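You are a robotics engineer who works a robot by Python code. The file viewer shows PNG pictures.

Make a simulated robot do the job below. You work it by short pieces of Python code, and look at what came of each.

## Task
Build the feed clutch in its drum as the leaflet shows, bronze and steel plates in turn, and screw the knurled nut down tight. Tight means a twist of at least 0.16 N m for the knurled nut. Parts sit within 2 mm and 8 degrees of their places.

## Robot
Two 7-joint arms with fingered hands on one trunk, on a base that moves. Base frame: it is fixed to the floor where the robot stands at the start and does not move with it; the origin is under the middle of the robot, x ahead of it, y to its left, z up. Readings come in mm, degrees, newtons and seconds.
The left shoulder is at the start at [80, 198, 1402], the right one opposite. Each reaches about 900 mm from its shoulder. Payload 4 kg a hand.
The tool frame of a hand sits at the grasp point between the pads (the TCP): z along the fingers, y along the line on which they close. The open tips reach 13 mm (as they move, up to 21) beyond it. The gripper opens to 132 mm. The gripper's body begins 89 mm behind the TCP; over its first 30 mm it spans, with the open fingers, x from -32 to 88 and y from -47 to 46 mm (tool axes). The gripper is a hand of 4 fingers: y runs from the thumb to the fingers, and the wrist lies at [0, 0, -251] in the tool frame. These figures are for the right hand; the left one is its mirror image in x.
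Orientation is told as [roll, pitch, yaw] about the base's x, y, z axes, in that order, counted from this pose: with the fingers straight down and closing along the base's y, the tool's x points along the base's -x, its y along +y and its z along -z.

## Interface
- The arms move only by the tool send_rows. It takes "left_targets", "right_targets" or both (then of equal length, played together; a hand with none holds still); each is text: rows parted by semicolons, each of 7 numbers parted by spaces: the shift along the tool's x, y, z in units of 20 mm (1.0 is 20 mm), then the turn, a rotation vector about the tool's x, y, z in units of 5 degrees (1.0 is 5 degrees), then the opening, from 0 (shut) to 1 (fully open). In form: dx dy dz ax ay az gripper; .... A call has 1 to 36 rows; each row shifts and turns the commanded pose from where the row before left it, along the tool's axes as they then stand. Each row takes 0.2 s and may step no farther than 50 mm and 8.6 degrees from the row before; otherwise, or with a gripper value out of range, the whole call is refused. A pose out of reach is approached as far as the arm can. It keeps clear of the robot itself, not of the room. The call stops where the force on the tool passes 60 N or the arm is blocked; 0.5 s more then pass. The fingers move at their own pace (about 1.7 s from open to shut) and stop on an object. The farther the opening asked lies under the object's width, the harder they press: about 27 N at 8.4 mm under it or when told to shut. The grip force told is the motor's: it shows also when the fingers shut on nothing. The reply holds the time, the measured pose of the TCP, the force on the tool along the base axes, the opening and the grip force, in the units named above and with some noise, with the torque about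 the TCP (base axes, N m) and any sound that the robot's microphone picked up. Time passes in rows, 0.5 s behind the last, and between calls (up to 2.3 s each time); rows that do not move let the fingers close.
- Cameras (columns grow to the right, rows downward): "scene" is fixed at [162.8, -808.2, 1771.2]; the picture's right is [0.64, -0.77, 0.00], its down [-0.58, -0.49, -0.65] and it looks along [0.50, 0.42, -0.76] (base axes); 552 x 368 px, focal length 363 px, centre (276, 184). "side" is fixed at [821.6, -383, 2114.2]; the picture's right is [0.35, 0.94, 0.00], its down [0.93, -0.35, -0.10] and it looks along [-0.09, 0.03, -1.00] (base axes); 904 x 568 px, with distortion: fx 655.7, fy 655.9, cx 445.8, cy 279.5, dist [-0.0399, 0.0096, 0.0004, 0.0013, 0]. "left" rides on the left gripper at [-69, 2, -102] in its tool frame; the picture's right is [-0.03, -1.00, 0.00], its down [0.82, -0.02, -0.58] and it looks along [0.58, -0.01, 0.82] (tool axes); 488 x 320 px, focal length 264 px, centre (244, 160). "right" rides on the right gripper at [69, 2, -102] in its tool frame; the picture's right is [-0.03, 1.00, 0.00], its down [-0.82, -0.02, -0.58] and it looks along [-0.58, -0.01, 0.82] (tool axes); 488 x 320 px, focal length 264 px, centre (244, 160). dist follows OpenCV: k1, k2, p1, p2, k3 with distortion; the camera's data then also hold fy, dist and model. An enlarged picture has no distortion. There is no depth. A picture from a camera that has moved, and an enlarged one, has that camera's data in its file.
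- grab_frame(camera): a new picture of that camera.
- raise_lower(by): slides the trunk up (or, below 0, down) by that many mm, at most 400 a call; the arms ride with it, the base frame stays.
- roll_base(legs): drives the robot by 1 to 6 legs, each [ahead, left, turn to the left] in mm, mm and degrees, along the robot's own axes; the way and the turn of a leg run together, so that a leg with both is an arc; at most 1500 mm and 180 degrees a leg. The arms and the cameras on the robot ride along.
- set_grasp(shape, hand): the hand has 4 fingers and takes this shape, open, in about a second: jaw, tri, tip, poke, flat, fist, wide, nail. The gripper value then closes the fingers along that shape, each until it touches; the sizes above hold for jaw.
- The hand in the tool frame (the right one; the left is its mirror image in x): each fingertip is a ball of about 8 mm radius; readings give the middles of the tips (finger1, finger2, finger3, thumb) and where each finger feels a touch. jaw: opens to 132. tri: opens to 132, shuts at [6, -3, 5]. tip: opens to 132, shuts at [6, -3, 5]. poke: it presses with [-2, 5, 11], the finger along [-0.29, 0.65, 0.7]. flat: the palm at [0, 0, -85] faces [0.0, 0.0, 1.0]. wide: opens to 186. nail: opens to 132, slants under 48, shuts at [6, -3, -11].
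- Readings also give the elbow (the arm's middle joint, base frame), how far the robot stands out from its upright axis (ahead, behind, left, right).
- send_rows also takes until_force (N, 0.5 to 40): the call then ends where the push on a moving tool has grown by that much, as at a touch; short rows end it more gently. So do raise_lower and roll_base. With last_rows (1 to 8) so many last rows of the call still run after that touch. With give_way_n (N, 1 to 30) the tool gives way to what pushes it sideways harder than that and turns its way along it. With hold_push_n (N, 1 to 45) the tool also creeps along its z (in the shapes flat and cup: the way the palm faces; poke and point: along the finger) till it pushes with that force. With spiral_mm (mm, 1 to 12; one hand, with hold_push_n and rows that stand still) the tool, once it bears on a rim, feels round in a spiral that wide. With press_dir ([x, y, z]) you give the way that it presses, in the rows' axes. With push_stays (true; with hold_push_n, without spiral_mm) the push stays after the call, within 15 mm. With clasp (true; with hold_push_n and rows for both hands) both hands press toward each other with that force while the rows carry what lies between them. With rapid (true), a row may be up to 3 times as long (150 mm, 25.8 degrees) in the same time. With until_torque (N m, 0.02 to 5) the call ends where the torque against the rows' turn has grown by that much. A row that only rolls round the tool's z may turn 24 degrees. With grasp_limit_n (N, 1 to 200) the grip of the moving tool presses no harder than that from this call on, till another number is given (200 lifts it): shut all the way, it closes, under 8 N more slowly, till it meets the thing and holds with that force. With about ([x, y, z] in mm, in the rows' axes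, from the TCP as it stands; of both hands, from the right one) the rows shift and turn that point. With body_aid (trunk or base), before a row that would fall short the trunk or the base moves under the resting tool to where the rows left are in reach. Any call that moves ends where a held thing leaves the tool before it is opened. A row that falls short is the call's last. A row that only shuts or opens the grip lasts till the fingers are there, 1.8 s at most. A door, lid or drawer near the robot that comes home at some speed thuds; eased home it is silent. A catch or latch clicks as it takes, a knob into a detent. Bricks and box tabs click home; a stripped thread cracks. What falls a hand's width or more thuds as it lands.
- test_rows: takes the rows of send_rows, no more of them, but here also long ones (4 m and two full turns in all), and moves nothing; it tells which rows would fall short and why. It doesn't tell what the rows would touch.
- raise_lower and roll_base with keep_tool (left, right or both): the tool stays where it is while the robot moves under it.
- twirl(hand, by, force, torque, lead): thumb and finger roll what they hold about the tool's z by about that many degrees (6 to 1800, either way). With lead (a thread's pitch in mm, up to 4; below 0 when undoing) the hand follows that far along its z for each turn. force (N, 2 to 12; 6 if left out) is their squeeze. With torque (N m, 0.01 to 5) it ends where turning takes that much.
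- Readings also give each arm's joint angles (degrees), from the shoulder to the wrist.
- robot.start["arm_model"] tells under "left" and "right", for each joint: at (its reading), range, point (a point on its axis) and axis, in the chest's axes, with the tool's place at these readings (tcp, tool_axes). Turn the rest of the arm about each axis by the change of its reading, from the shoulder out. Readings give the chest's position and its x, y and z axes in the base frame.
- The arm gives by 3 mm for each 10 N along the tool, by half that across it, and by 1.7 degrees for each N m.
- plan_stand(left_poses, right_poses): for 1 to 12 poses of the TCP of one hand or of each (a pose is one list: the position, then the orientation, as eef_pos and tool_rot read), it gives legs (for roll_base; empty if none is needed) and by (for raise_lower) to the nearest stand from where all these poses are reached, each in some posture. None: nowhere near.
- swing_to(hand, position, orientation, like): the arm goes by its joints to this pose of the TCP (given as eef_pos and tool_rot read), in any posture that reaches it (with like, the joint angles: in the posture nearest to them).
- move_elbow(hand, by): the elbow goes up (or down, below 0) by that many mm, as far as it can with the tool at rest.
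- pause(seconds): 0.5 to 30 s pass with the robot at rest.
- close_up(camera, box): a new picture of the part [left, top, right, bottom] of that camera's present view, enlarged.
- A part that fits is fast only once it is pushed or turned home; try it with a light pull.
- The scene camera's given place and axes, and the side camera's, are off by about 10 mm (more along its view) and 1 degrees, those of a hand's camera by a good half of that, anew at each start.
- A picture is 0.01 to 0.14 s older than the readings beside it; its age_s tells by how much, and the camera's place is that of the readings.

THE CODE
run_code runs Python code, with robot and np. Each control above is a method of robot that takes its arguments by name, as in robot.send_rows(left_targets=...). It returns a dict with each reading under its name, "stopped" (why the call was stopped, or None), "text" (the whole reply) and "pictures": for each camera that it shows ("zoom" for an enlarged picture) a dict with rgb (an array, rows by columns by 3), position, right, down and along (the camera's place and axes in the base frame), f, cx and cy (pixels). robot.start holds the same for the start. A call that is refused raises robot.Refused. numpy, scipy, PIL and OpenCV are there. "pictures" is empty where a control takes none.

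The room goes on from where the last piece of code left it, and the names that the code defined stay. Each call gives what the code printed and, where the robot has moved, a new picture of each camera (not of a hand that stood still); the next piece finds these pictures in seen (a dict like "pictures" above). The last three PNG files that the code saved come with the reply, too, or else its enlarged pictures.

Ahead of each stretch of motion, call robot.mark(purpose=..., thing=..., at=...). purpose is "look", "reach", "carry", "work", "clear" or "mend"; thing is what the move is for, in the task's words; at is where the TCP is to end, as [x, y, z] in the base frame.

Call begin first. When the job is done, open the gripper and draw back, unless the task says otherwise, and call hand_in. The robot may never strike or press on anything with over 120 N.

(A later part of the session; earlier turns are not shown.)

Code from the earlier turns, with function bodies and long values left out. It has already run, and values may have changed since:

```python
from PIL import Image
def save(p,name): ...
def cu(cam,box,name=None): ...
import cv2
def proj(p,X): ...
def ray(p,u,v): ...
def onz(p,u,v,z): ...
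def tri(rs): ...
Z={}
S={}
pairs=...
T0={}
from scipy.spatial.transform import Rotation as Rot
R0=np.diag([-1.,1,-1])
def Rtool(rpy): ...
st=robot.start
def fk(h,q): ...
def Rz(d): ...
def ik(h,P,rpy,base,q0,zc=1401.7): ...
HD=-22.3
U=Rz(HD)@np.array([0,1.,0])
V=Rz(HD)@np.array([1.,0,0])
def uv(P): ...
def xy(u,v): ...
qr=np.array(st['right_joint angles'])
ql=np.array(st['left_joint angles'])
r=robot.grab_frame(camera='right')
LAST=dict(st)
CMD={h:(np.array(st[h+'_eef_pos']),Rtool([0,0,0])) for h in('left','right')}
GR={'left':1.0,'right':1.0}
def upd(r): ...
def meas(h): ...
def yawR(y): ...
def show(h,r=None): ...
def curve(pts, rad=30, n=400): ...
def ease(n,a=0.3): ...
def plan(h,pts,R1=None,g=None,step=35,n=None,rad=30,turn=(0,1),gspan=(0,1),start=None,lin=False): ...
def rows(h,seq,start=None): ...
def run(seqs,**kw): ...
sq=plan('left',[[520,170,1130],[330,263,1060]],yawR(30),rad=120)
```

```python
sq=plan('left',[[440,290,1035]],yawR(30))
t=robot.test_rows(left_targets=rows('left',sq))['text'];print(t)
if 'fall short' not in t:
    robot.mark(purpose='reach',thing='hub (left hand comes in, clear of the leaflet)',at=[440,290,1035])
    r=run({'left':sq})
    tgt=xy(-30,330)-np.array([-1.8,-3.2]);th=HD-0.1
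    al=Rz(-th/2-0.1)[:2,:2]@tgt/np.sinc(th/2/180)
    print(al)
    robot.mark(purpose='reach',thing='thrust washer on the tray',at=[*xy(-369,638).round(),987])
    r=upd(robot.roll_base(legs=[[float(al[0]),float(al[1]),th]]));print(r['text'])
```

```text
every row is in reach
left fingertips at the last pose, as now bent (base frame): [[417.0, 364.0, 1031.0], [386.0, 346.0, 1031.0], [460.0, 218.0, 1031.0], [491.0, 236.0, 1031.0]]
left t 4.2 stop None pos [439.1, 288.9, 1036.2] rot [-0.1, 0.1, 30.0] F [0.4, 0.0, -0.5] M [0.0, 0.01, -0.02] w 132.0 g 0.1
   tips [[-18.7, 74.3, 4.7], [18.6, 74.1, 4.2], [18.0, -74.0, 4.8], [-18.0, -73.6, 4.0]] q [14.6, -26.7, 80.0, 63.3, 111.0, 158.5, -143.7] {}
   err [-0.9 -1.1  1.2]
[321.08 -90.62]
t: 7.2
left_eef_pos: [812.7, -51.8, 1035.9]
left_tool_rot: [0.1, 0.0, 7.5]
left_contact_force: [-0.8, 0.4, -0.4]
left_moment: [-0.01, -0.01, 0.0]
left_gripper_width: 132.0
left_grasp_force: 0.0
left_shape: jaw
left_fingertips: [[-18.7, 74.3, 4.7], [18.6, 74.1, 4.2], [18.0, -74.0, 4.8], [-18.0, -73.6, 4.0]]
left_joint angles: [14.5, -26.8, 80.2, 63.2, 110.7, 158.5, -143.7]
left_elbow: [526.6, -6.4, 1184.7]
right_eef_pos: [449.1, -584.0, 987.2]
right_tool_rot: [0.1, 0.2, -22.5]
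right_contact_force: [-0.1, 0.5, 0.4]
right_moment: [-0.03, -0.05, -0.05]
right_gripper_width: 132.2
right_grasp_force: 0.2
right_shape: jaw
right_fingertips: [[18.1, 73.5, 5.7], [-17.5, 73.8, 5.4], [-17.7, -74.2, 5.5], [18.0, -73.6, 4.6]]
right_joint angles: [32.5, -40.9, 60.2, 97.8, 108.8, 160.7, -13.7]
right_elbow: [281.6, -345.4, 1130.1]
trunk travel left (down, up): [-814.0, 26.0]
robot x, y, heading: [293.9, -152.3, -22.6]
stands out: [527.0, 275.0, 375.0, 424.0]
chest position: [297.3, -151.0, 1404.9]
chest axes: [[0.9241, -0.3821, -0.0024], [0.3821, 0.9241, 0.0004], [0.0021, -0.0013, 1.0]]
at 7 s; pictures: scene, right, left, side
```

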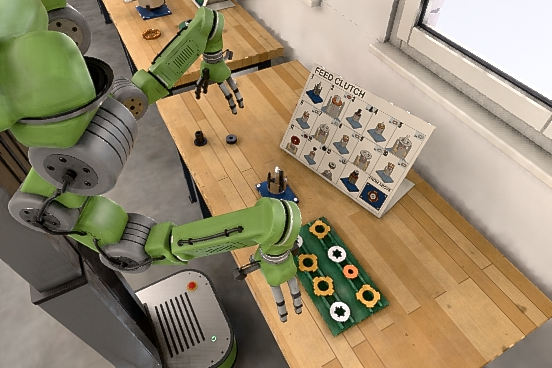

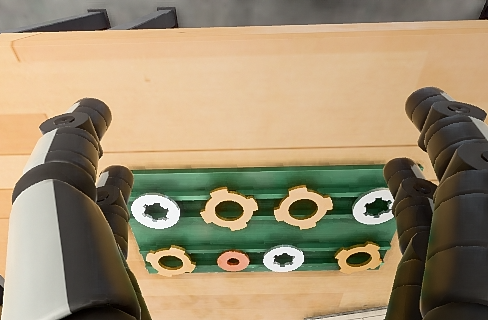

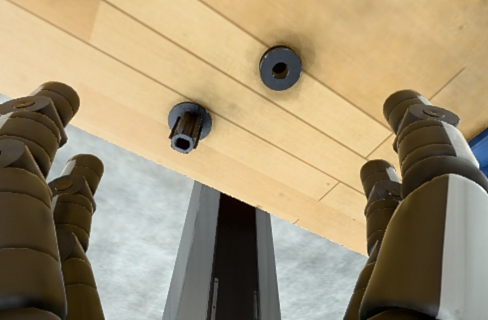

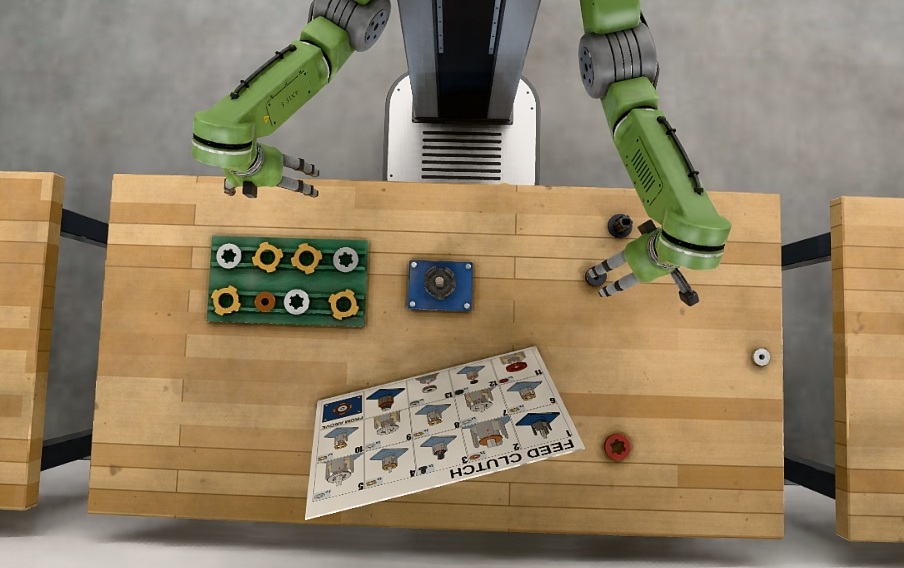

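```python
for h in('left','right'): CMD[h]=meas(h)
IM={}
def snap(key,cam,box,name=None):
    p=dict(cu(cam,[int(round(b)) for b in box],name));p['cam']=cam
    if cam in('left','right'):
        p['P'],p['R']=meas(cam)
    IM[key]=p;return p
p=snap('r0a','right',[125,175,275,285],'a.png');print({k:v for k,v in p.items() if k!='rgb'})
p=snap('r0b','right',[255,175,405,285],'b.png');print({k:v for k,v in p.items() if k!='rgb'})
p=snap('l0a','left',[145,95,235,160],'c.png');print({k:v for k,v in p.items() if k!='rgb'})
p=snap('l0b','left',[238,40,322,96])
print({k:v for k,v in seen['right'].items() if k!='rgb'})
for h in('right','left'):
    P,R=meas(h);p=seen[h];print(h,R.T@(p['position']-P),R.T@p['right'],R.T@p['down'],R.T@p['along'])
    P,R=np.array(st[h+'_eef_pos']),Rtool(st[h+'_tool_rot']);p=st['pictures'][h];print(h,R.T@(p['position']-P),R.T@p['right'],R.T@p['down'],R.T@p['along'])
```

```text
{'position': array([ 386.1, -555.8, 1088.1]), 'right': array([0.41, 0.91, 0.  ]), 'down': array([ 0.75, -0.33,  0.57]), 'along': array([ 0.53, -0.23, -0.82]), 'f': 767.9, 'cx': 372.0, 'cy': -43.6, 'age_s': 0.022, 'cam': 'right', 'P': array([ 449.1, -584. ,  987.2]), 'R': array([[-0.92,  0.38, -0.  ],
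       [ 0.38,  0.92,  0.  ],
       [ 0.  ,  0.  , -1.  ]])}
{'position': array([ 386.1, -555.8, 1088.1]), 'right': array([0.41, 0.91, 0.  ]), 'down': array([ 0.75, -0.33,  0.57]), 'along': array([ 0.53, -0.23, -0.82]), 'f': 767.9, 'cx': -6.2, 'cy': -43.6, 'age_s': 0.022, 'cam': 'right', 'P': array([ 449.1, -584. ,  987.2]), 'R': array([[-0.92,  0.38, -0.  ],
       [ 0.38,  0.92,  0.  ],
       [ 0.  ,  0.  , -1.  ]])}
{'position': array([ 880.6,  -39.9, 1137.9]), 'right': array([ 0.16, -0.99, -0.  ]), 'down': array([-0.81, -0.13,  0.58]), 'along': array([-0.57, -0.09, -0.82]), 'f': 1299.6, 'cx': 509.8, 'cy': 320.0, 'age_s': 0.024, 'cam': 'left', 'P': array([ 812.7,  -51.8, 1035.9]), 'R': array([[-0.99, -0.13, -0.  ],
       [-0.13,  0.99,  0.  ],
       [-0.  ,  0.  , -1.  ]])}
{'position': array([ 386.1, -555.8, 1088.1]), 'right': array([0.41, 0.91, 0.  ]), 'down': array([ 0.75, -0.33,  0.57]), 'along': array([ 0.53, -0.23, -0.82]), 'f': 264.0, 'cx': 244.0, 'cy': 160.0, 'age_s': 0.022}
right [  69.35    2.12 -100.65] [-0.03  1.    0.  ] [-0.82 -0.02 -0.58] [-0.58 -0.01  0.82]
right [  68.28    1.78 -101.08] [-0.02  1.    0.  ] [-0.82 -0.02 -0.58] [-0.58 -0.02  0.82]
left [ -68.87    3.11 -101.99] [-0.03 -1.    0.  ] [ 0.82 -0.02 -0.58] [ 0.58 -0.02  0.82]
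left [ -68.      0.58 -102.6 ] [-0.02 -1.    0.  ] [ 0.82 -0.02 -0.58] [ 0.58 -0.01  0.82]
at 7 s; pictures: a.png, b.png, c.png
```

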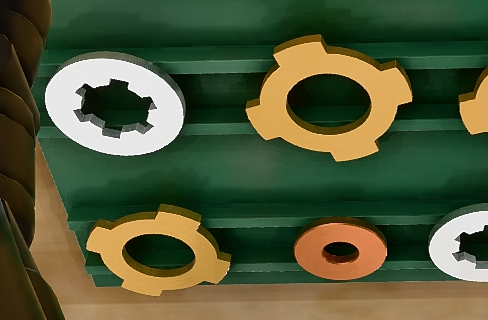

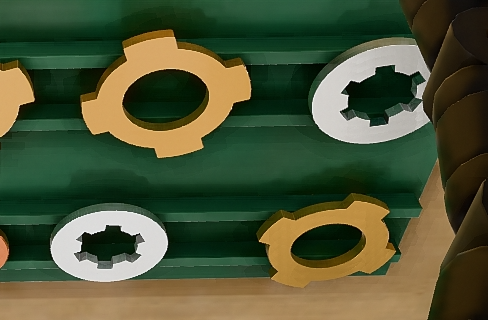

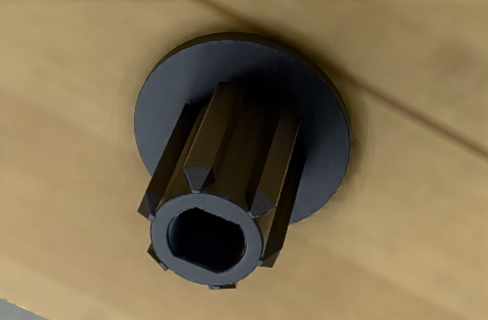

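```python
robot.mark(purpose='reach',thing='thrust washer',at=[631,-673,960])
r=upd(robot.set_grasp(shape='tip',hand='right'));show('right',r)
YD=HD+90
W=T0['w'].copy()
sq=plan('right',[[W[0],W[1],962]],yawR(YD),g=0.42)
t=robot.test_rows(right_targets=rows('right',sq))['text'];print(t)
if 'fall short' not in t:
    r=run({'right':sq})
```

```text
right t 8.1 stop None pos [447.9, -581.8, 987.0] rot [0.0, 0.1, -22.5] F [0.4, 0.4, -0.4] M [-0.01, -0.01, -0.01] w 132.2 g 0.1
   tips [[18.1, 73.5, 5.7], [-17.5, 73.8, 5.4], [-17.7, -74.2, 5.5], [18.0, -73.6, 4.6]] q [32.5, -40.9, 60.2, 97.9, 108.9, 160.6, -13.7] {}
every row is in reach
right fingertips at the last pose, as now bent (base frame): [[554.0, -660.0, 957.0], [568.0, -627.0, 957.0], [705.0, -683.0, 957.0], [691.0, -716.0, 957.0]]
right t 12.3 stop None pos [630.0, -670.6, 962.5] rot [-0.1, 0.1, 67.8] F [0.1, 0.1, 0.2] M [0.01, 0.0, -0.01] w 54.9 g 0.1
   tips [[18.8, 34.6, 4.0], [-18.2, 34.4, 5.4], [-17.6, -35.0, 5.0], [17.6, -35.0, 4.8]] q [20.0, -1.5, 53.3, 54.4, 130.0, 134.4, -70.2] {}
   err [-1.3  2.6  0.5]
at 12 s; pictures: scene, right, side
```

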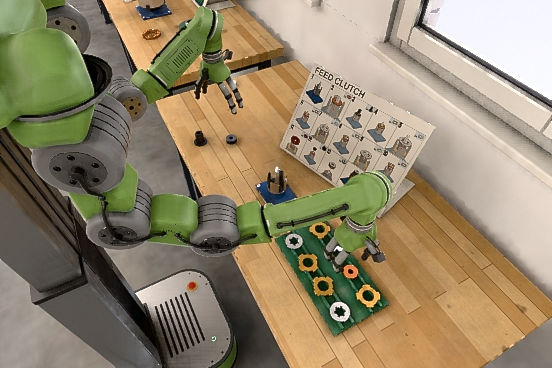

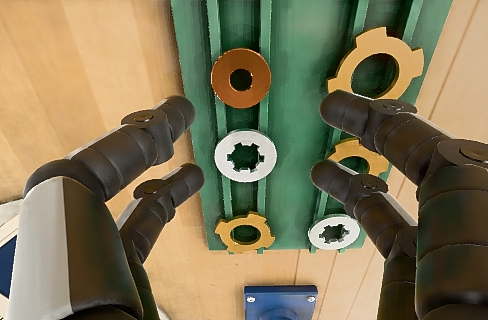

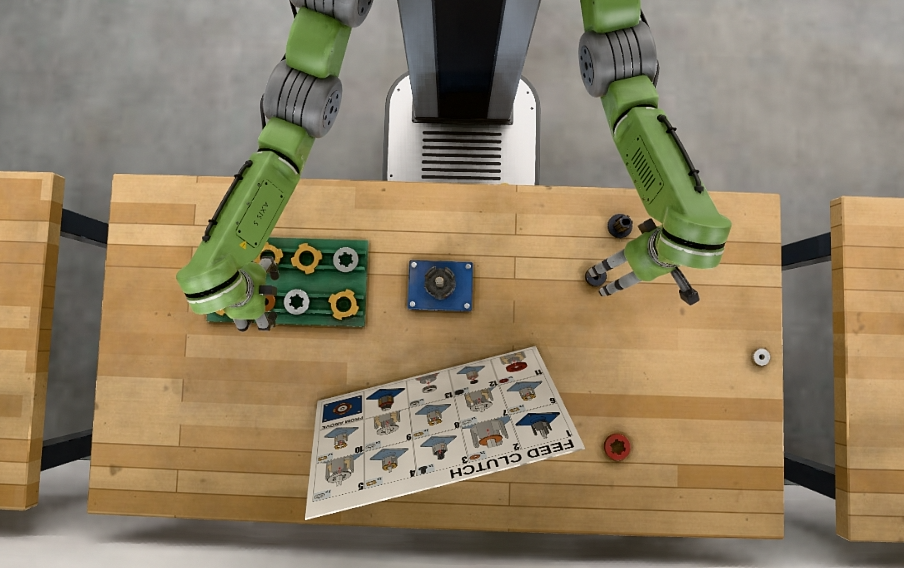

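```python
p=snap('r1w','right',[180,38,300,116],'a.png')
p=snap('r1s','right',[190,122,300,194])
p=snap('r1b4','right',[200,202,292,262])
p=snap('r1b1','right',[305,20,435,105])
p=snap('r1s2','right',[295,205,375,258])
p=snap('r1f','right',[100,80,260,220],'b.png')
p=snap('r1f2','right',[290,80,450,220],'c.png')
for k in ['s1','b1','b2','s2','b3','w','s3','b4']:
    u,v=proj(st['pictures']['side'],T0[k])
print(robot.pause.__doc__ if hasattr(robot.pause,'__doc__') else '')
```

```text
None
at 12 s; pictures: a.png, b.png, c.png
```

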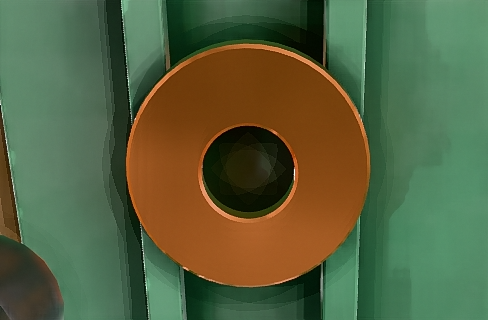

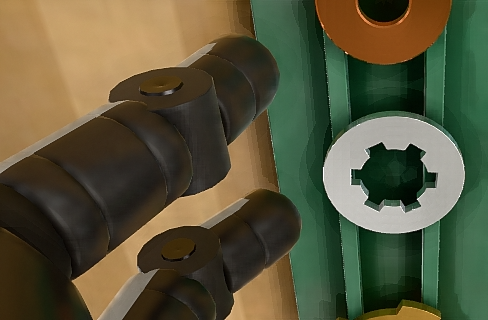

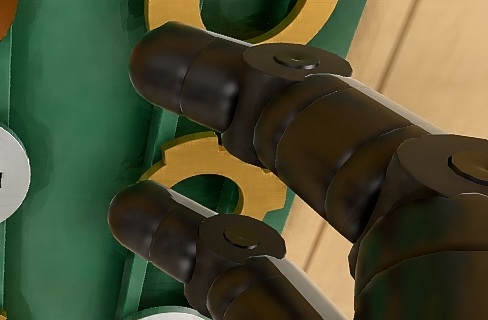

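```python
from scipy.ndimage import map_coordinates, gaussian_filter
def orth(M):
    u,_,v=np.linalg.svd(M);return u@v
def camR(p): return orth(np.array([p['right'],p['down'],p['along']]).T)
NOM={}
for h,x in(('right',69),('left',-69)):
    NOM[h]=(np.array([x,2.,-102]),orth(Rtool(st[h+'_tool_rot']).T@camR(st['pictures'][h])))
STN={}   # station -> (P,R)
def station(p):
    h=p['cam'];key=(h,)+tuple(np.round(p['position'],1))
    if key not in STN:
        Rc=camR(p)@NOM[h][1].T;R=orth(Rc+p['R'])
        Pc=np.array(p['position'])-R@NOM[h][0]
        STN[key]=((Pc+p['P'])/2,R)
    return key
PAR={};SIG={};PRI={}
def par(k,v,s):
    PAR[k]=np.array(v,float);PRI[k]=np.array(v,float);SIG[k]=np.array(s,float)*np.ones(len(PAR[k]))
par('he_right',[0]*6,[5,5,5,.6,.6,.6]);par('he_left',[0]*6,[5,5,5,.6,.6,.6])
par('c_side',[0]*6,[10,10,20,1,1,1]);par('c_scene',[0]*6,[12,12,15,1,1,1])
def rv(d): return Rot.from_rotvec(np.radians(d)).as_matrix()
def tool(key,Q=None):
    Q=Q or PAR
    if key not in PAR: par(key,[0]*6,[.4,.4,.4,.06,.06,.06])
    P,R=STN[key];d=Q[key];return P+d[:3],rv(d[3:])@R
def campose(p,Q=None):
    Q=Q or PAR;c=p['cam']
    if c in NOM:
        P,R=tool(station(p),Q);d=Q['he_'+c]
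        return P+R@(NOM[c][0]+d[:3]),R@NOM[c][1]@rv(d[3:])
    if '_R' not in p: p['_R']=camR(p)
    d=Q['c_'+c];return np.array(p['position'])+d[:3],p['_R']@rv(d[3:])
def pj(p,X,Q=None,cp=None):
    o,R=cp or campose(p,Q);Y=(np.asarray(X,float)-o)@R
    return Y[...,:2]/Y[...,2:]*p['f']+[p['cx'],p['cy']]
def cray(p,u,v):
    o,R=campose(p);d=R@np.array([(u-p['cx'])/p['f'],(v-p['cy'])/p['f'],1]);return o,d/np.linalg.norm(d)
def conz(p,u,v,z):
    o,d=cray(p,u,v);return o+d*(z-o[2])/d[2]
def arc(r,a0,a1,n,z=0):
    a=np.radians(a0+(a1-a0)*(np.arange(n)+.5)/n)
    return np.c_[r*np.cos(a),r*np.sin(a),np.full(n,z)],np.c_[-np.sin(a),np.cos(a),0*a]
def seg(p,q,n):
    p=np.array(p,float);q=np.array(q,float);t=(np.arange(n)+.5)/n
    return p+(q-p)*t[:,None],np.tile((q-p)/np.linalg.norm(q-p),(n,1))
def rotz(c,a): M=Rz(a);return c[0]@M.T,c[1]@M.T
def cat(cs): return np.vstack([c[0] for c in cs]),np.vstack([c[1] for c in cs])
def m_steel(d):
    R,r,rn,w=d;cs=[arc(R,0,360,60)]
    for k in range(6):
        cs+=[rotz(c,60*k) for c in [arc(r,19,41,3),seg([rn,-w*.6,0],[rn,w*.6,0],3),seg([r+.3,w,0],[rn-.5,w,0],3),seg([r+.3,-w,0],[rn-.5,-w,0],3)]]
    return cat(cs)
def m_bronze(d):
    R,r,rl,a=d;cs=[arc(r,0,360,44)]
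    for k in range(4):
        e=np.array([np.cos(np.radians(a)),np.sin(np.radians(a)),0])
        cs+=[rotz(c,90*k) for c in [arc(R,23,67,8),arc(rl,-12,12,6),seg(e*(R+1),e*(rl-.7),4),seg(e*[1,-1,1]*(R+1),e*[1,-1,1]*(rl-.7),4)]]
    return cat(cs)
def m_ring(d): return cat([arc(d[0],0,360,60),arc(d[1],0,360,36)])
MOD={'steel':m_steel,'bronze':m_bronze,'washer':m_ring}
par('d_steel',[23.4,11.3,14.3,2.9],1);par('d_bronze',[24,14.7,29.3,16.5],[1,1,1,2]);par('d_washer',[18.9,7.5],1)
OB={}
def obj(name,typ,X,th,s=(20,20,20,20,.15,.15),inhand=False):
    OB[name]={'t':typ,'in':inhand};par('o_'+name,[*X,th,0,0],s)
def opts(name,p,Q=None):
    Q=Q or PAR;o=OB[name];X,T=MOD[o['t']](Q['d_'+o['t']]);d=Q['o_'+name]
    R=rv([d[4],d[5],0])@Rz(d[3]);X=X@R.T+d[:3];T=T@R.T
    if o['in']:   # held: given in a level frame that rides with the tool
        P,Rt=tool(station(p),Q);M=Rt@R0;X=X@M.T+P;T=T@M.T
    return X,T
def findedges(name,key,w,minc=12,sel=None):
    p=IM[key]
    if '_g' not in p: p['_g']=gaussian_filter(np.asarray(p['rgb'],float),(.8,.8,0))
    X,T=opts(name,p);u=pj(p,X);t=pj(p,X+.1*T)-u;t/=np.linalg.norm(t,axis=1)[:,None];n=np.c_[-t[:,1],t[:,0]]
    sc=p['f']/np.linalg.norm(X.mean(0)-campose(p)[0]);wp=max(2.,w*sc)
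    s=np.arange(-wp-1,wp+1.01,.25);H,Wd=p['_g'].shape[:2]
    prof=0
    for k in(-1,0,1):
        S_=u[:,None]+s[None,:,None]*n[:,None]+k*t[:,None]-.5
        prof=prof+np.stack([map_coordinates(p['_g'][...,c],[S_[...,1],S_[...,0]],order=1,mode='nearest') for c in range(3)],-1)/3
    g=np.linalg.norm(prof[:,8:]-prof[:,:-8],axis=2)/2;ss=s[4:-4]
    i=g.argmax(1);ok=(g.max(1)>minc/2)&(i>0)&(i<len(ss)-1)&(u[:,0]>3)&(u[:,0]<Wd-3)&(u[:,1]>3)&(u[:,1]<H-3)
    if sel is not None: ok&=sel(u)
    idx=np.where(ok)[0]
    return dict(name=name,key=key,idx=idx,q=(u+ss[i][:,None]*n)[idx],n=n[idx],sig=np.hypot(.6,.2*sc))
PTS=[]  # (fun(Q)->X, key, uv, sig)
def solve(free,E,pts=(),extra=None):
    free=list(dict.fromkeys(free));sz=[len(PAR[k]) for k in free];off=np.r_[0,np.cumsum(sz)]
    def un(x):
        Q=dict(PAR)
        for k,a,b in zip(free,off[:-1],off[1:]): Q[k]=PAR[k]+x[a:b]
        return Q
    def blocks():
        B=[]
        for e in E:
            p=IM[e['key']];dep={'o_'+e['name'],'d_'+OB[e['name']]['t']}|({'he_'+p['cam'],station(p)} if p['cam'] in NOM else {'c_'+p['cam']})
            B.append((dep,lambda Q,e=e,p=p:((pj(p,opts(e['name'],p,Q)[0][e['idx']],Q)-e['q'])*e['n']).sum(1)/e['sig'],True))
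        for f,dep,key,uvp,sg in pts:
            p=IM[key];B.append((set(dep)|({'he_'+p['cam'],station(p)} if p['cam'] in NOM else {'c_'+p['cam']}),lambda Q,f=f,p=p,uvp=uvp,sg=sg:(pj(p,f(Q),Q)-uvp).ravel()/sg,False))
        for k in free: B.append(({k},lambda Q,k=k:(Q[k]-PRI[k])/SIG[k],False))
        for dep,f in (extra or []): B.append((set(dep),f,False))
        return B
    B=blocks();x=np.zeros(off[-1])
    for it in range(6):
        Q=un(x);Hs=np.zeros((len(x),len(x)));gs=np.zeros(len(x))
        for dep,f,rob in B:
            r=f(Q);w=(1/(1+r**2))*0.25 if rob else np.ones(len(r));ii=[];J=[]
            for k,a,b in zip(free,off[:-1],off[1:]):
                if k in dep:
                    for j in range(b-a):
                        Q2=dict(Q);Q2[k]=Q[k].copy();Q2[k][j]+=1e-3;J.append((f(Q2)-r)/1e-3);ii.append(a+j)
            if not ii or not len(r): continue
            J=np.array(J);Hs[np.ix_(ii,ii)]+=(J*w)@J.T;gs[ii]+=(J*w)@r
        dx=-np.linalg.solve(Hs,gs);x+=dx
        if abs(dx).max()<.01: break
    PAR.update(un(x));C=np.sqrt(np.diag(np.linalg.inv(Hs)))
    return {k:C[a:b] for k,a,b in zip(free,off[:-1],off[1:])}
def draw(key,names,fn,scale=2,E=None):
    p=IM[key];im=cv2.resize(np.asarray(p['rgb']).astype(np.uint8),None,fx=scale,fy=scale,interpolation=cv2.INTER_CUBIC)
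    for nme in names:
        for u in pj(p,opts(nme,p)[0]): cv2.circle(im,(int(u[0]*scale),int(u[1]*scale)),1,(255,0,255),-1)
    if fn: Image.fromarray(im).save(fn)
    return im
for k,p in Z.items(): IM['Z'+k]=dict(p,cam='side')
for k,p in S.items(): IM['S'+k]=dict(p,cam='scene')
# start values from hand-picked centres
def ang(key,c,q,z):
    d=conz(IM[key],*q,z)-conz(IM[key],*c,z);return np.degrees(np.arctan2(d[1],d[0]))
mk={'s1':(110,158),'b1':(368,234),'b2':(566,241),'s2':(753,210),'b3':(98,447),'w':(400,385),'s3':(494,425),'b4':(705,470)}
cen={'r0a':{'s1':(114,107),'b1':(329,102),'b3':(159,255),'w':(340,252)},'r0b':{'b2':(166,98),'s2':(383,95),'s3':(109,247),'b4':(329,244)},'r1w':{'w':(248,165)},'r1f':{'s3':(393,174)}}
pts=[]
for k,(a,b) in pairs.items():
    if a[0]=='tray':
        obj(k,{'s':'steel','b':'bronze','w':'washer'}[k[0]],T0[k],ang('Ztray',a[1:],mk[k],894))
        f=lambda Q,k=k:Q['o_'+k][:3]
        pts+=[(f,['o_'+k],'Ztray',a[1:],1),(f,['o_'+k],'Stray',b[1:],1)]
        for key in cen:
            if k in cen[key]: pts.append((f,['o_'+k],key,cen[key][k],1))
for p in IM.values(): campose(p)
TR=['s1','b1','b2','s2','b3','w','s3','b4']
level=[(['o_'+k for k in TR],lambda Q:np.array([Q['o_'+k][2]-Q['o_s3'][2] for k in TR])/np.array([.1,.4,.4,.1,.4,1,.1,.4]))]
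fr=['he_right','c_side','c_scene']+['o_'+k for k in TR]+[k for k in STN if k[0]=='right']
C=solve(fr,[],pts,level)
for k in fr: print(k,PAR[k],C[k])
draw('Ztray',TR,'a.png',1);draw('r0a',TR,'b.png');draw('r1b1',TR,'c.png');
```

```text
he_right [-2.37 -6.97  1.23  0.68 -0.11  0.19] [2.08 1.83 3.94 0.27 0.32 0.36]
c_side [-1.01 -2.91  8.91 -0.39 -0.38  0.24] [ 8.55  8.58 12.17  0.4   0.4   0.45]
c_scene [ 6.47 -5.34 -5.37 -0.24  0.42  0.29] [ 8.42  8.51 10.    0.51  0.48  0.5 ]
o_s1 [ 525.98 -724.13  896.9  -100.26    0.      0.  ] [ 1.6   1.98  4.56 20.    0.15  0.15]
o_b1 [ 554.75 -655.25  896.81   -5.24    0.      0.  ] [ 1.08  1.3   4.56 20.    0.15  0.15]
o_b2 [ 583.28 -586.69  896.83   -7.1     0.      0.  ] [ 0.73  0.75  4.56 20.    0.15  0.15]
o_s2 [ 612.28 -518.22  896.9   -13.93    0.      0.  ] [ 0.8   0.73  4.56 20.    0.15  0.15]
o_b3 [ 604.3  -756.69  896.98  -47.63    0.      0.  ] [ 1.75  2.27  4.58 20.    0.15  0.15]
o_w [ 632.75 -687.85  897.28   69.43    0.      0.  ] [ 1.33  1.62  4.61 20.    0.15  0.15]
o_s3 [ 654.34 -632.34  896.9   -25.18    0.      0.  ] [ 1.14  1.19  4.56 20.    0.15  0.15]
o_b4 [ 689.92 -550.65  896.81  -44.46    0.      0.  ] [ 1.29  1.01  4.59 20.    0.15  0.15]
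('right', np.float64(386.1), np.float64(-555.8), np.float64(1088.1)) [-0.06  0.   -0.17  0.01  0.01  0.  ] [0.4  0.4  0.39 0.06 0.06 0.06]
('right', np.float64(602.6), np.float64(-734.2), np.float64(1063.4)) [ 0.05  0.06  0.16  0.01 -0.   -0.  ] [0.4  0.4  0.39 0.06 0.06 0.06]
at 12 s; pictures: a.png, b.png, c.png
```

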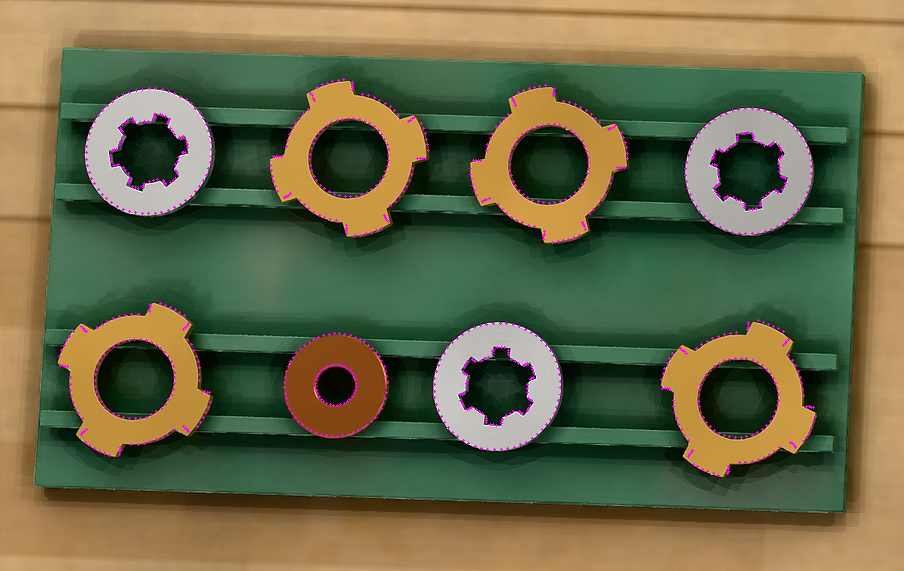

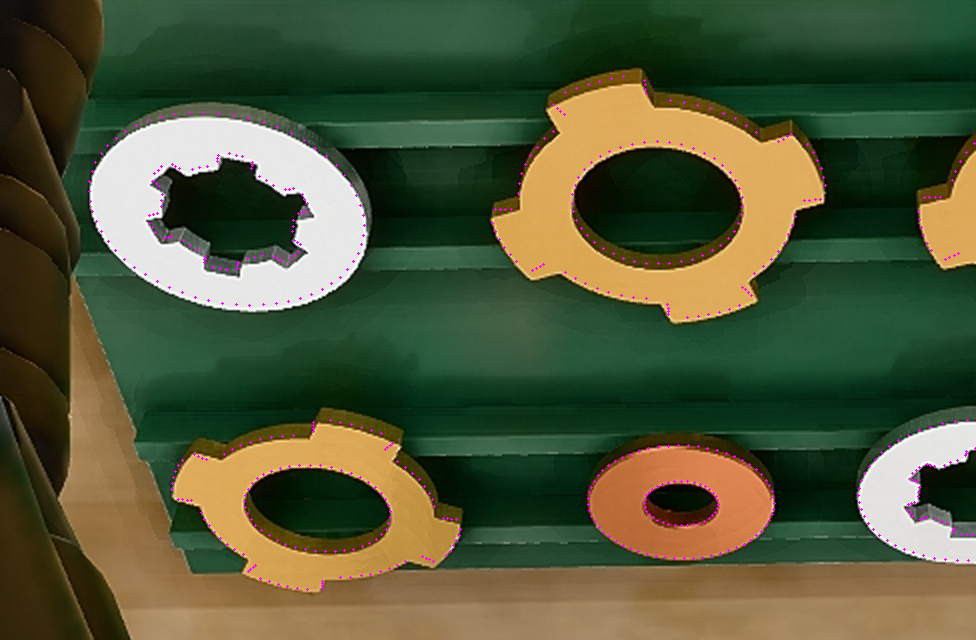

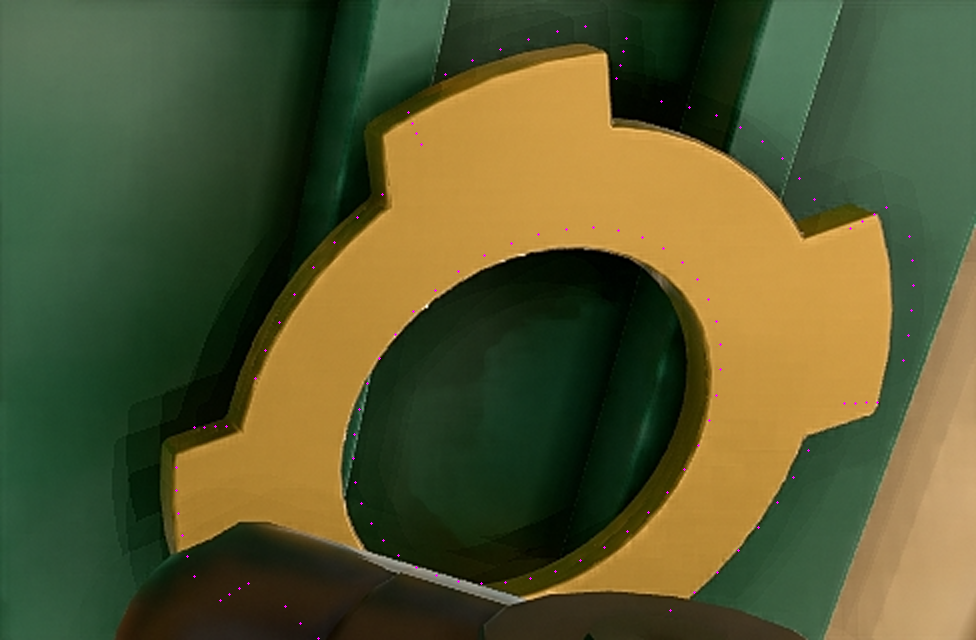

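```python
def m_bronze(d):
    R,r,rl,w=d;cs=[arc(r,0,360,44)]
    for k in range(4):
        cs+=[rotz(c,90*k) for c in [arc(R,25,65,8),arc(rl,-13,13,6),seg([23.3,w,0],[27.3,w,0],4),seg([23.3,-w,0],[27.3,-w,0],4)]]
    return cat(cs)
MOD['bronze']=m_bronze;par('d_bronze',[24,14.7,29.3,8.6],1)
_opts=opts
def opts(name,p,Q=None):
    Q=Q or PAR;o=OB[name]
    if o['t']!='tip': return _opts(name,p,Q)
    P,Rt=tool(station(p),Q);cam=campose(p,Q)[0];c=Q['o_'+name][:3];r=Q['d_tip'][0]
    C=P+Rt@c;v=C-cam;D=np.linalg.norm(v);v=v/D
    dd=Rt@np.array([0,-np.sign(c[1])*o.get('sl',.55),.83]);e1=dd-v*(dd@v);e1/=np.linalg.norm(e1);e2=np.cross(v,e1)
    a=np.radians(np.linspace(-75,75,24))[:,None];rr=r*np.sqrt(1-(r/D)**2)
    return C-v*r*r/D+rr*(np.cos(a)*e1+np.sin(a)*e2),-np.sin(a)*e1+np.cos(a)*e2
par('d_tip',[8],.5)
def tipobj(name,c,s=.3): OB[name]={'t':'tip','in':True};par('o_'+name,c,s)
for nm,c in zip(['f1','f2','f3','th'],[[18,34.7,5],[-18,34.7,5],[-18,-34.7,5],[18,-34.7,5]]): tipobj('r1'+nm,c)
VIS=[(k,'Ztray') for k in TR]+[(k,'Stray') for k in TR]+[(k,key) for key in('r0a','r0b') for k in cen[key]]+[('w','r1w'),('s3','r1s'),('b4','r1b4'),('b1','r1b1'),('s2','r1s2')]
VT=[('r1th','r1f'),('r1f3','r1f'),('r1f1','r1f2'),('r1f2','r1f2')]
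fr2=fr+['d_steel','d_bronze','d_washer']
for w in(2,1.2,.7):
    E=[findedges(a,b,w) for a,b in VIS]
    C=solve(fr2,E,[],level)
for k in fr2: print(k,PAR[k],C[k])
Image.fromarray(np.hstack([draw('r1f',['r1th','r1f3','s3'],None),draw('r1f2',['r1f1','r1f2'],None)])).save('a.png')
draw('r0a',TR,'b.png');draw('r1b1',TR,'c.png');
```

```text
he_right [-0.24 -7.13  0.94  0.7  -0.04  0.26] [1.66 1.54 3.88 0.06 0.24 0.34]
c_side [ 1.68  0.38  8.68 -0.33 -0.53  0.32] [4.53 4.24 9.53 0.2  0.18 0.4 ]
c_scene [ 6.6  -8.89 -4.38 -0.14  0.24  0.42] [4.62 4.4  7.   0.16 0.29 0.33]
o_s1 [ 525.57 -724.1   896.16 -100.74    0.     -0.01] [1.46 1.65 4.25 0.52 0.14 0.14]
o_b1 [ 554.45 -655.24  896.15   -3.71    0.     -0.04] [0.96 1.07 4.25 0.43 0.13 0.13]
o_b2 [ 583.27 -586.41  896.19   -5.79    0.01   -0.01] [0.54 0.57 4.25 0.44 0.14 0.13]
o_s2 [ 612.11 -517.6   896.17  -12.69   -0.      0.  ] [0.51 0.5  4.25 0.48 0.12 0.12]
o_b3 [ 603.7  -756.9   896.16  -49.76    0.01    0.01] [1.62 1.87 4.26 0.45 0.13 0.13]
o_w [ 632.64 -688.    895.93   69.38    0.     -0.  ] [ 1.22  1.36  4.26 20.    0.14  0.14]
o_s3 [ 654.06 -631.93  896.16  -26.76   -0.01   -0.  ] [0.99 1.02 4.25 0.48 0.13 0.13]
o_b4 [ 690.21 -550.34  896.15  -47.77    0.      0.03] [1.   0.88 4.25 0.43 0.11 0.11]
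('right', np.float64(386.1), np.float64(-555.8), np.float64(1088.1)) [-0.06  0.01 -0.51 -0.    0.02 -0.01] [0.4  0.4  0.31 0.05 0.05 0.05]
('right', np.float64(602.6), np.float64(-734.2), np.float64(1063.4)) [0.05 0.05 0.5  0.01 0.01 0.01] [0.4  0.4  0.31 0.05 0.05 0.05]
d_steel [23.73 11.49 14.47  3.12] [0.2  0.11 0.13 0.04]
d_bronze [23.92 14.83 29.15  8.52] [0.2  0.13 0.25 0.08]
d_washer [19.13  7.29] [0.17 0.08]
at 12 s; pictures: a.png, b.png, c.png
```

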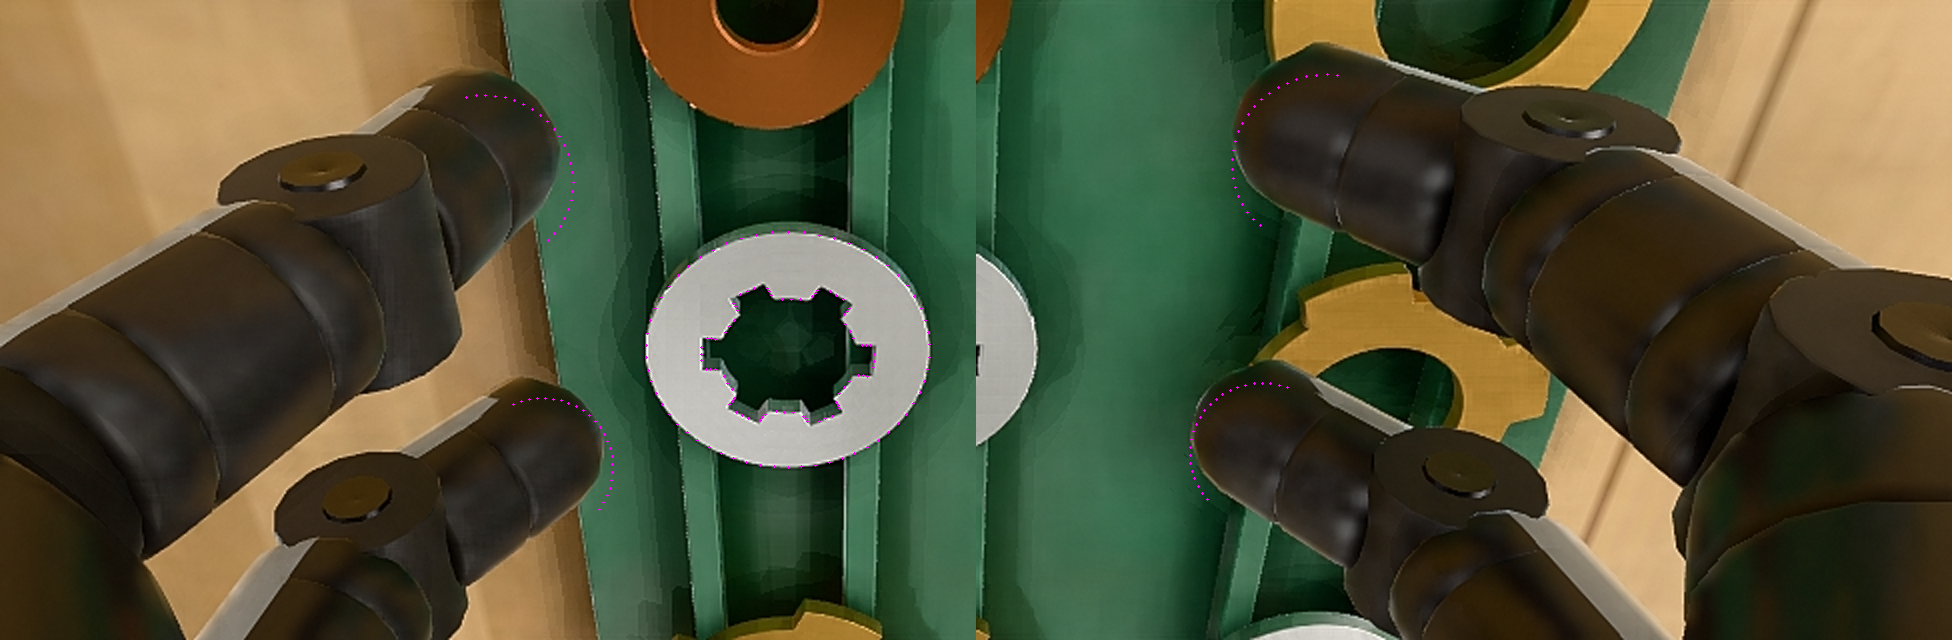

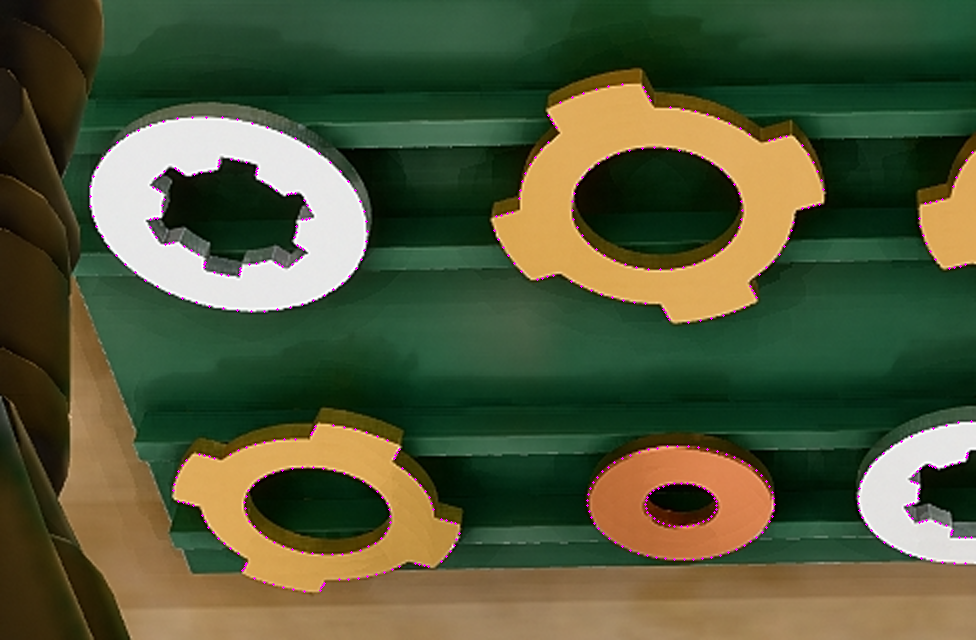

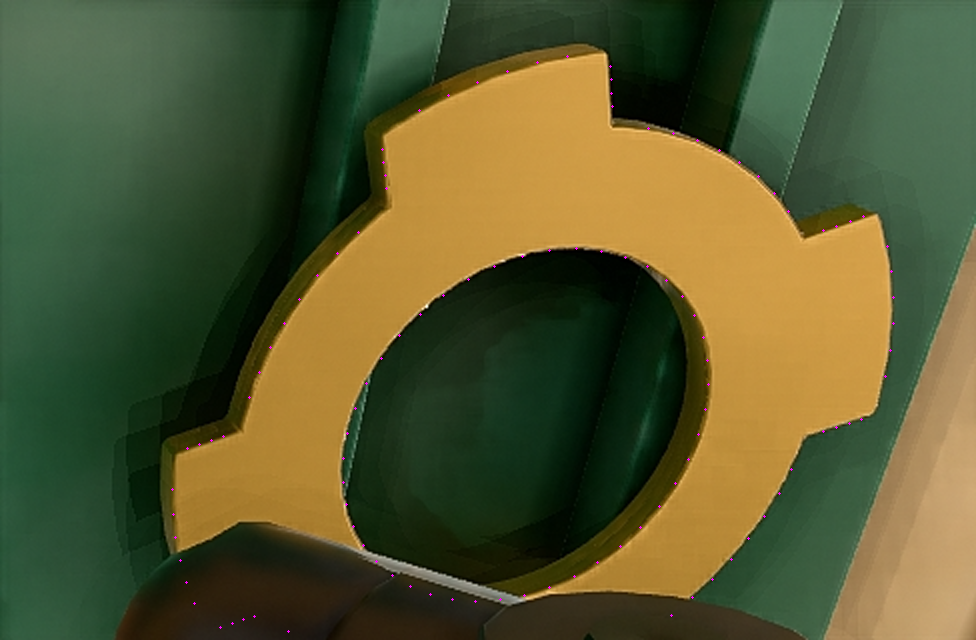

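```python
tp=[]
for nm,key,u in [('r1th','r1f',(238,76)),('r1f3','r1f',(268,222)),('r1f1','r1f2',(171,63)),('r1f2','r1f2',(142,214))]:
    tp.append((lambda Q,nm=nm,key=key:(lambda t:t[0]+t[1]@Q['o_'+nm][:3])(tool(station(IM[key]),Q)),['o_'+nm],key,u,2))
fr3=fr2+['d_tip']+['o_'+a for a,b in VT]
C=solve(fr3,E,tp,level)
for w in(1.5,.8):
    E=[findedges(a,b,w) for a,b in VIS+VT]
    C=solve(fr3,E,[],level)
for k in fr3: print(k,PAR[k],C[k])
Image.fromarray(np.hstack([draw('r1f',['r1th','r1f3','s3'],None),draw('r1f2',['r1f1','r1f2'],None)])).save('a.png')
p=snap('r1t','right',[170,195,290,275],'b.png')
p=snap('r1d','right',[215,255,335,320],'c.png')
```

```text
he_right [-3.27 -6.81  1.34  0.71  0.1   0.06] [0.4  0.3  0.68 0.06 0.1  0.13]
c_side [-0.92 -0.78 -5.61 -0.29 -0.57  0.07] [4.13 3.92 3.53 0.2  0.18 0.15]
c_scene [ 13.38  -6.99 -13.84  -0.14   0.08   0.23] [2.69 2.81 3.02 0.16 0.18 0.15]
o_s1 [ 527.38 -721.97  898.08 -100.49    0.     -0.01] [0.48 0.44 0.68 0.35 0.14 0.14]
o_b1 [ 555.58 -653.88  898.07   -3.47    0.01   -0.04] [0.38 0.35 0.67 0.2  0.13 0.13]
o_b2 [ 583.73 -585.83  898.1    -5.54    0.02   -0.01] [0.37 0.35 0.68 0.23 0.14 0.13]
o_s2 [ 611.9  -517.78  898.08  -12.46   -0.01    0.  ] [0.44 0.45 0.68 0.3  0.12 0.12]
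o_b3 [ 604.64 -753.99  898.06  -49.53    0.01    0.02] [0.56 0.52 0.7  0.24 0.13 0.13]
o_w [ 632.89 -685.86  897.85   69.42    0.     -0.  ] [ 0.47  0.45  0.7  20.    0.14  0.14]
o_s3 [ 653.79 -630.42  898.07  -26.51   -0.01   -0.  ] [0.45 0.44 0.68 0.3  0.13 0.13]
o_b4 [ 689.13 -549.75  898.05  -47.51    0.      0.03] [0.52 0.54 0.69 0.21 0.11 0.11]
('right', np.float64(386.1), np.float64(-555.8), np.float64(1088.1)) [-0.01  0.23 -0.63 -0.    0.02  0.  ] [0.39 0.38 0.3  0.05 0.05 0.05]
('right', np.float64(602.6), np.float64(-734.2), np.float64(1063.4)) [-0.01 -0.18  0.63  0.02  0.    0.01] [0.38 0.38 0.3  0.05 0.05 0.05]
d_steel [23.42 11.34 14.27  3.08] [0.07 0.06 0.06 0.04]
d_bronze [23.61 14.64 28.77  8.41] [0.07 0.05 0.08 0.04]
d_washer [18.88  7.19] [0.07 0.06]
d_tip [7.67] [0.13]
o_r1th [ 17.93 -34.83   4.96] [0.24 0.23 0.29]
o_r1f3 [-18.   -34.67   5.  ] [0.25 0.22 0.27]
o_r1f1 [18.16 34.64  5.08] [0.22 0.24 0.28]
o_r1f2 [-17.94  34.97   4.96] [0.25 0.22 0.27]
at 12 s; pictures: a.png, b.png, c.png
```

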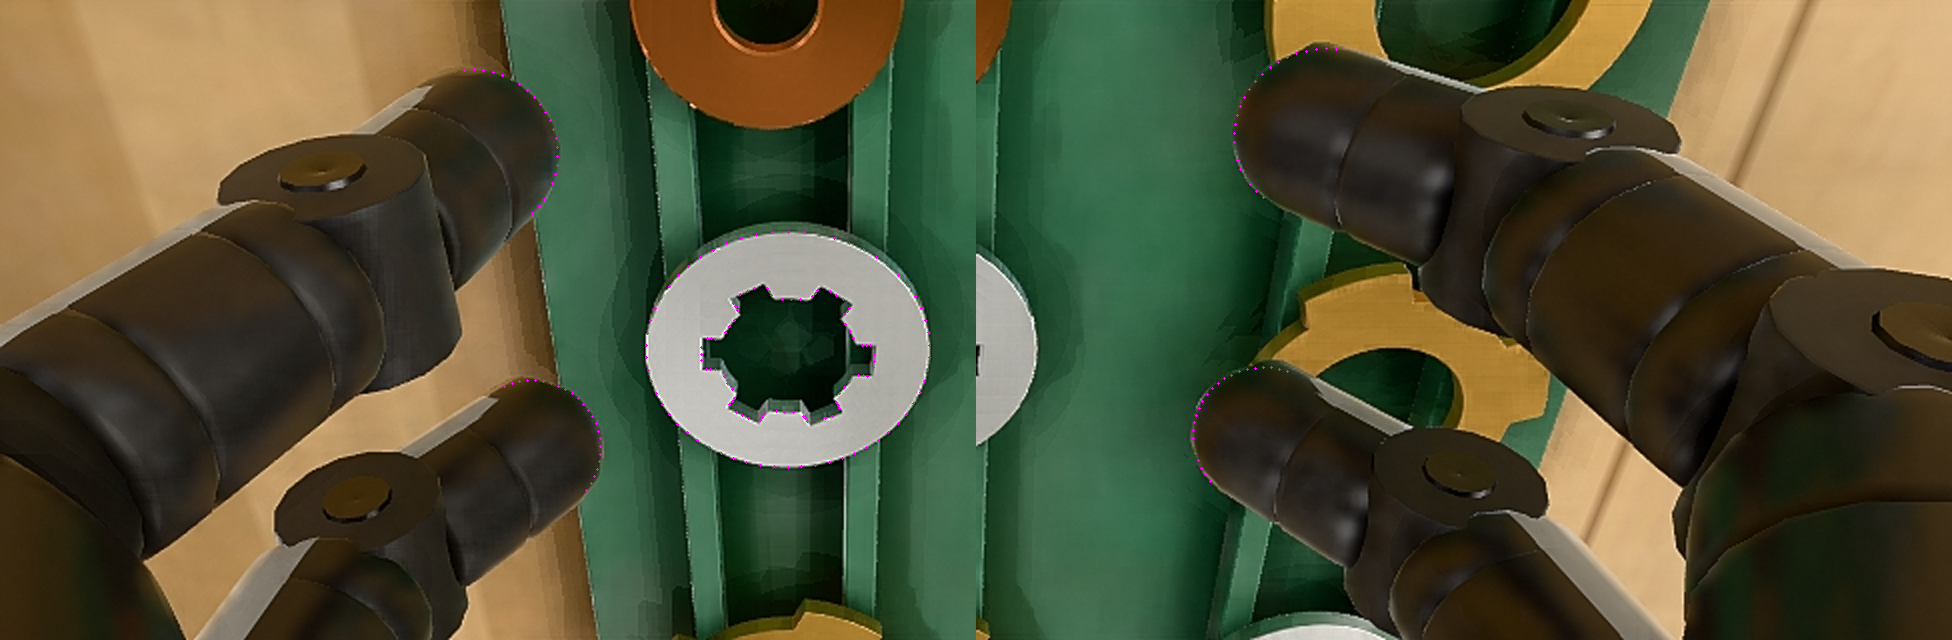

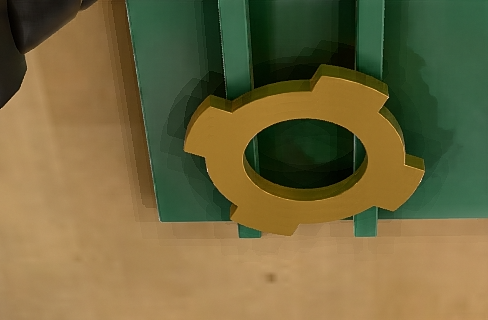

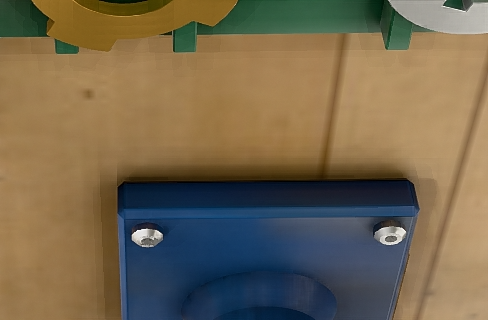

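```python
def T(*obs):
    X,e=tri([cray(IM[k],u,v) for k,u,v in obs]);return X.round(1),np.round(e,1)
def uvz(P): return np.array([P@U,P@V,P[2]]).round(1)
for nm,o in [('tray corner',[('r1t',160,221),('Ztray',845,510)]),('rail a out',[('r1t',239,238),('Ztray',833,451)]),('rail a in',[('r1t',261,238),('Ztray',833,436)]),('rail b in',[('r1t',355,236),('Ztray',836,369)]),('rail b out',[('r1t',377,236),('Ztray',836,354)]),
  ('bolt a',[('r1d',390,236),('Zdrum',238,119),('Sdrum',254,309)]),('bolt c',[('r1d',147,239),('Zdrum',226,440),('Sdrum',386,253)]),('shaft',[('Zdrum',447,240),('Sdrum',272,60)]),('hub',[('Zhub',551,107),('Shub',155,165)])]:
    X,e=T(*o);print(nm,X,e,uvz(X))
for k in TR: print(k,uvz(PAR['o_'+k][:3]),round(PAR['o_'+k][3]-HD,1))
p=snap('sd1','side',[405,258,475,302],'a.png')
p=snap('sc1','scene',[255,160,300,200],'b.png')
p=snap('sc2','scene',[180,120,240,160],'c.png')
```

```text
tray corner [ 740.2 -528.7  885.3] [0.4 0.4] [-208.3  885.5  885.3]
rail a out [ 718.8 -524.3  893.8] [0.1 0.1] [-212.3  864.   893.8]
rail a in [ 713.5 -522.4  894.1] [0. 0.] [-212.6  858.4  894.1]
rail b in [ 691.  -513.1  893.8] [0.1 0.1] [-212.5  834.   893.8]
rail b out [ 685.8 -511.2  894.1] [0. 0.] [-212.7  828.5  894.1]
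bolt a [ 665.2 -402.1  893. ] [0.2 0.2 0.3] [-119.6  768.   893. ]
bolt c [ 733.1 -430.2  893. ] [0.2 0.1 0.2] [-119.8  841.5  893. ]
shaft [ 718.3 -369.  1002.7] [0.3 0.3] [ -68.8  804.6 1002.7]
hub [731.7 -11.7 924.9] [0.2 0.2] [266.8 681.4 924.9]
s1 [-467.9  761.9  898.1] -78.2
b1 [-394.2  762.2  898.1] 18.8
b2 [-320.5  762.4  898.1] 16.8
s2 [-246.9  762.6  898.1] 9.8
b3 [-468.2  845.5  898.1] -27.2
w [-394.4  845.8  897.8] 91.7
s3 [-335.2  844.1  898.1] -4.2
b4 [-247.1  846.2  898.1] -25.2
at 12 s; pictures: a.png, b.png, c.png
```

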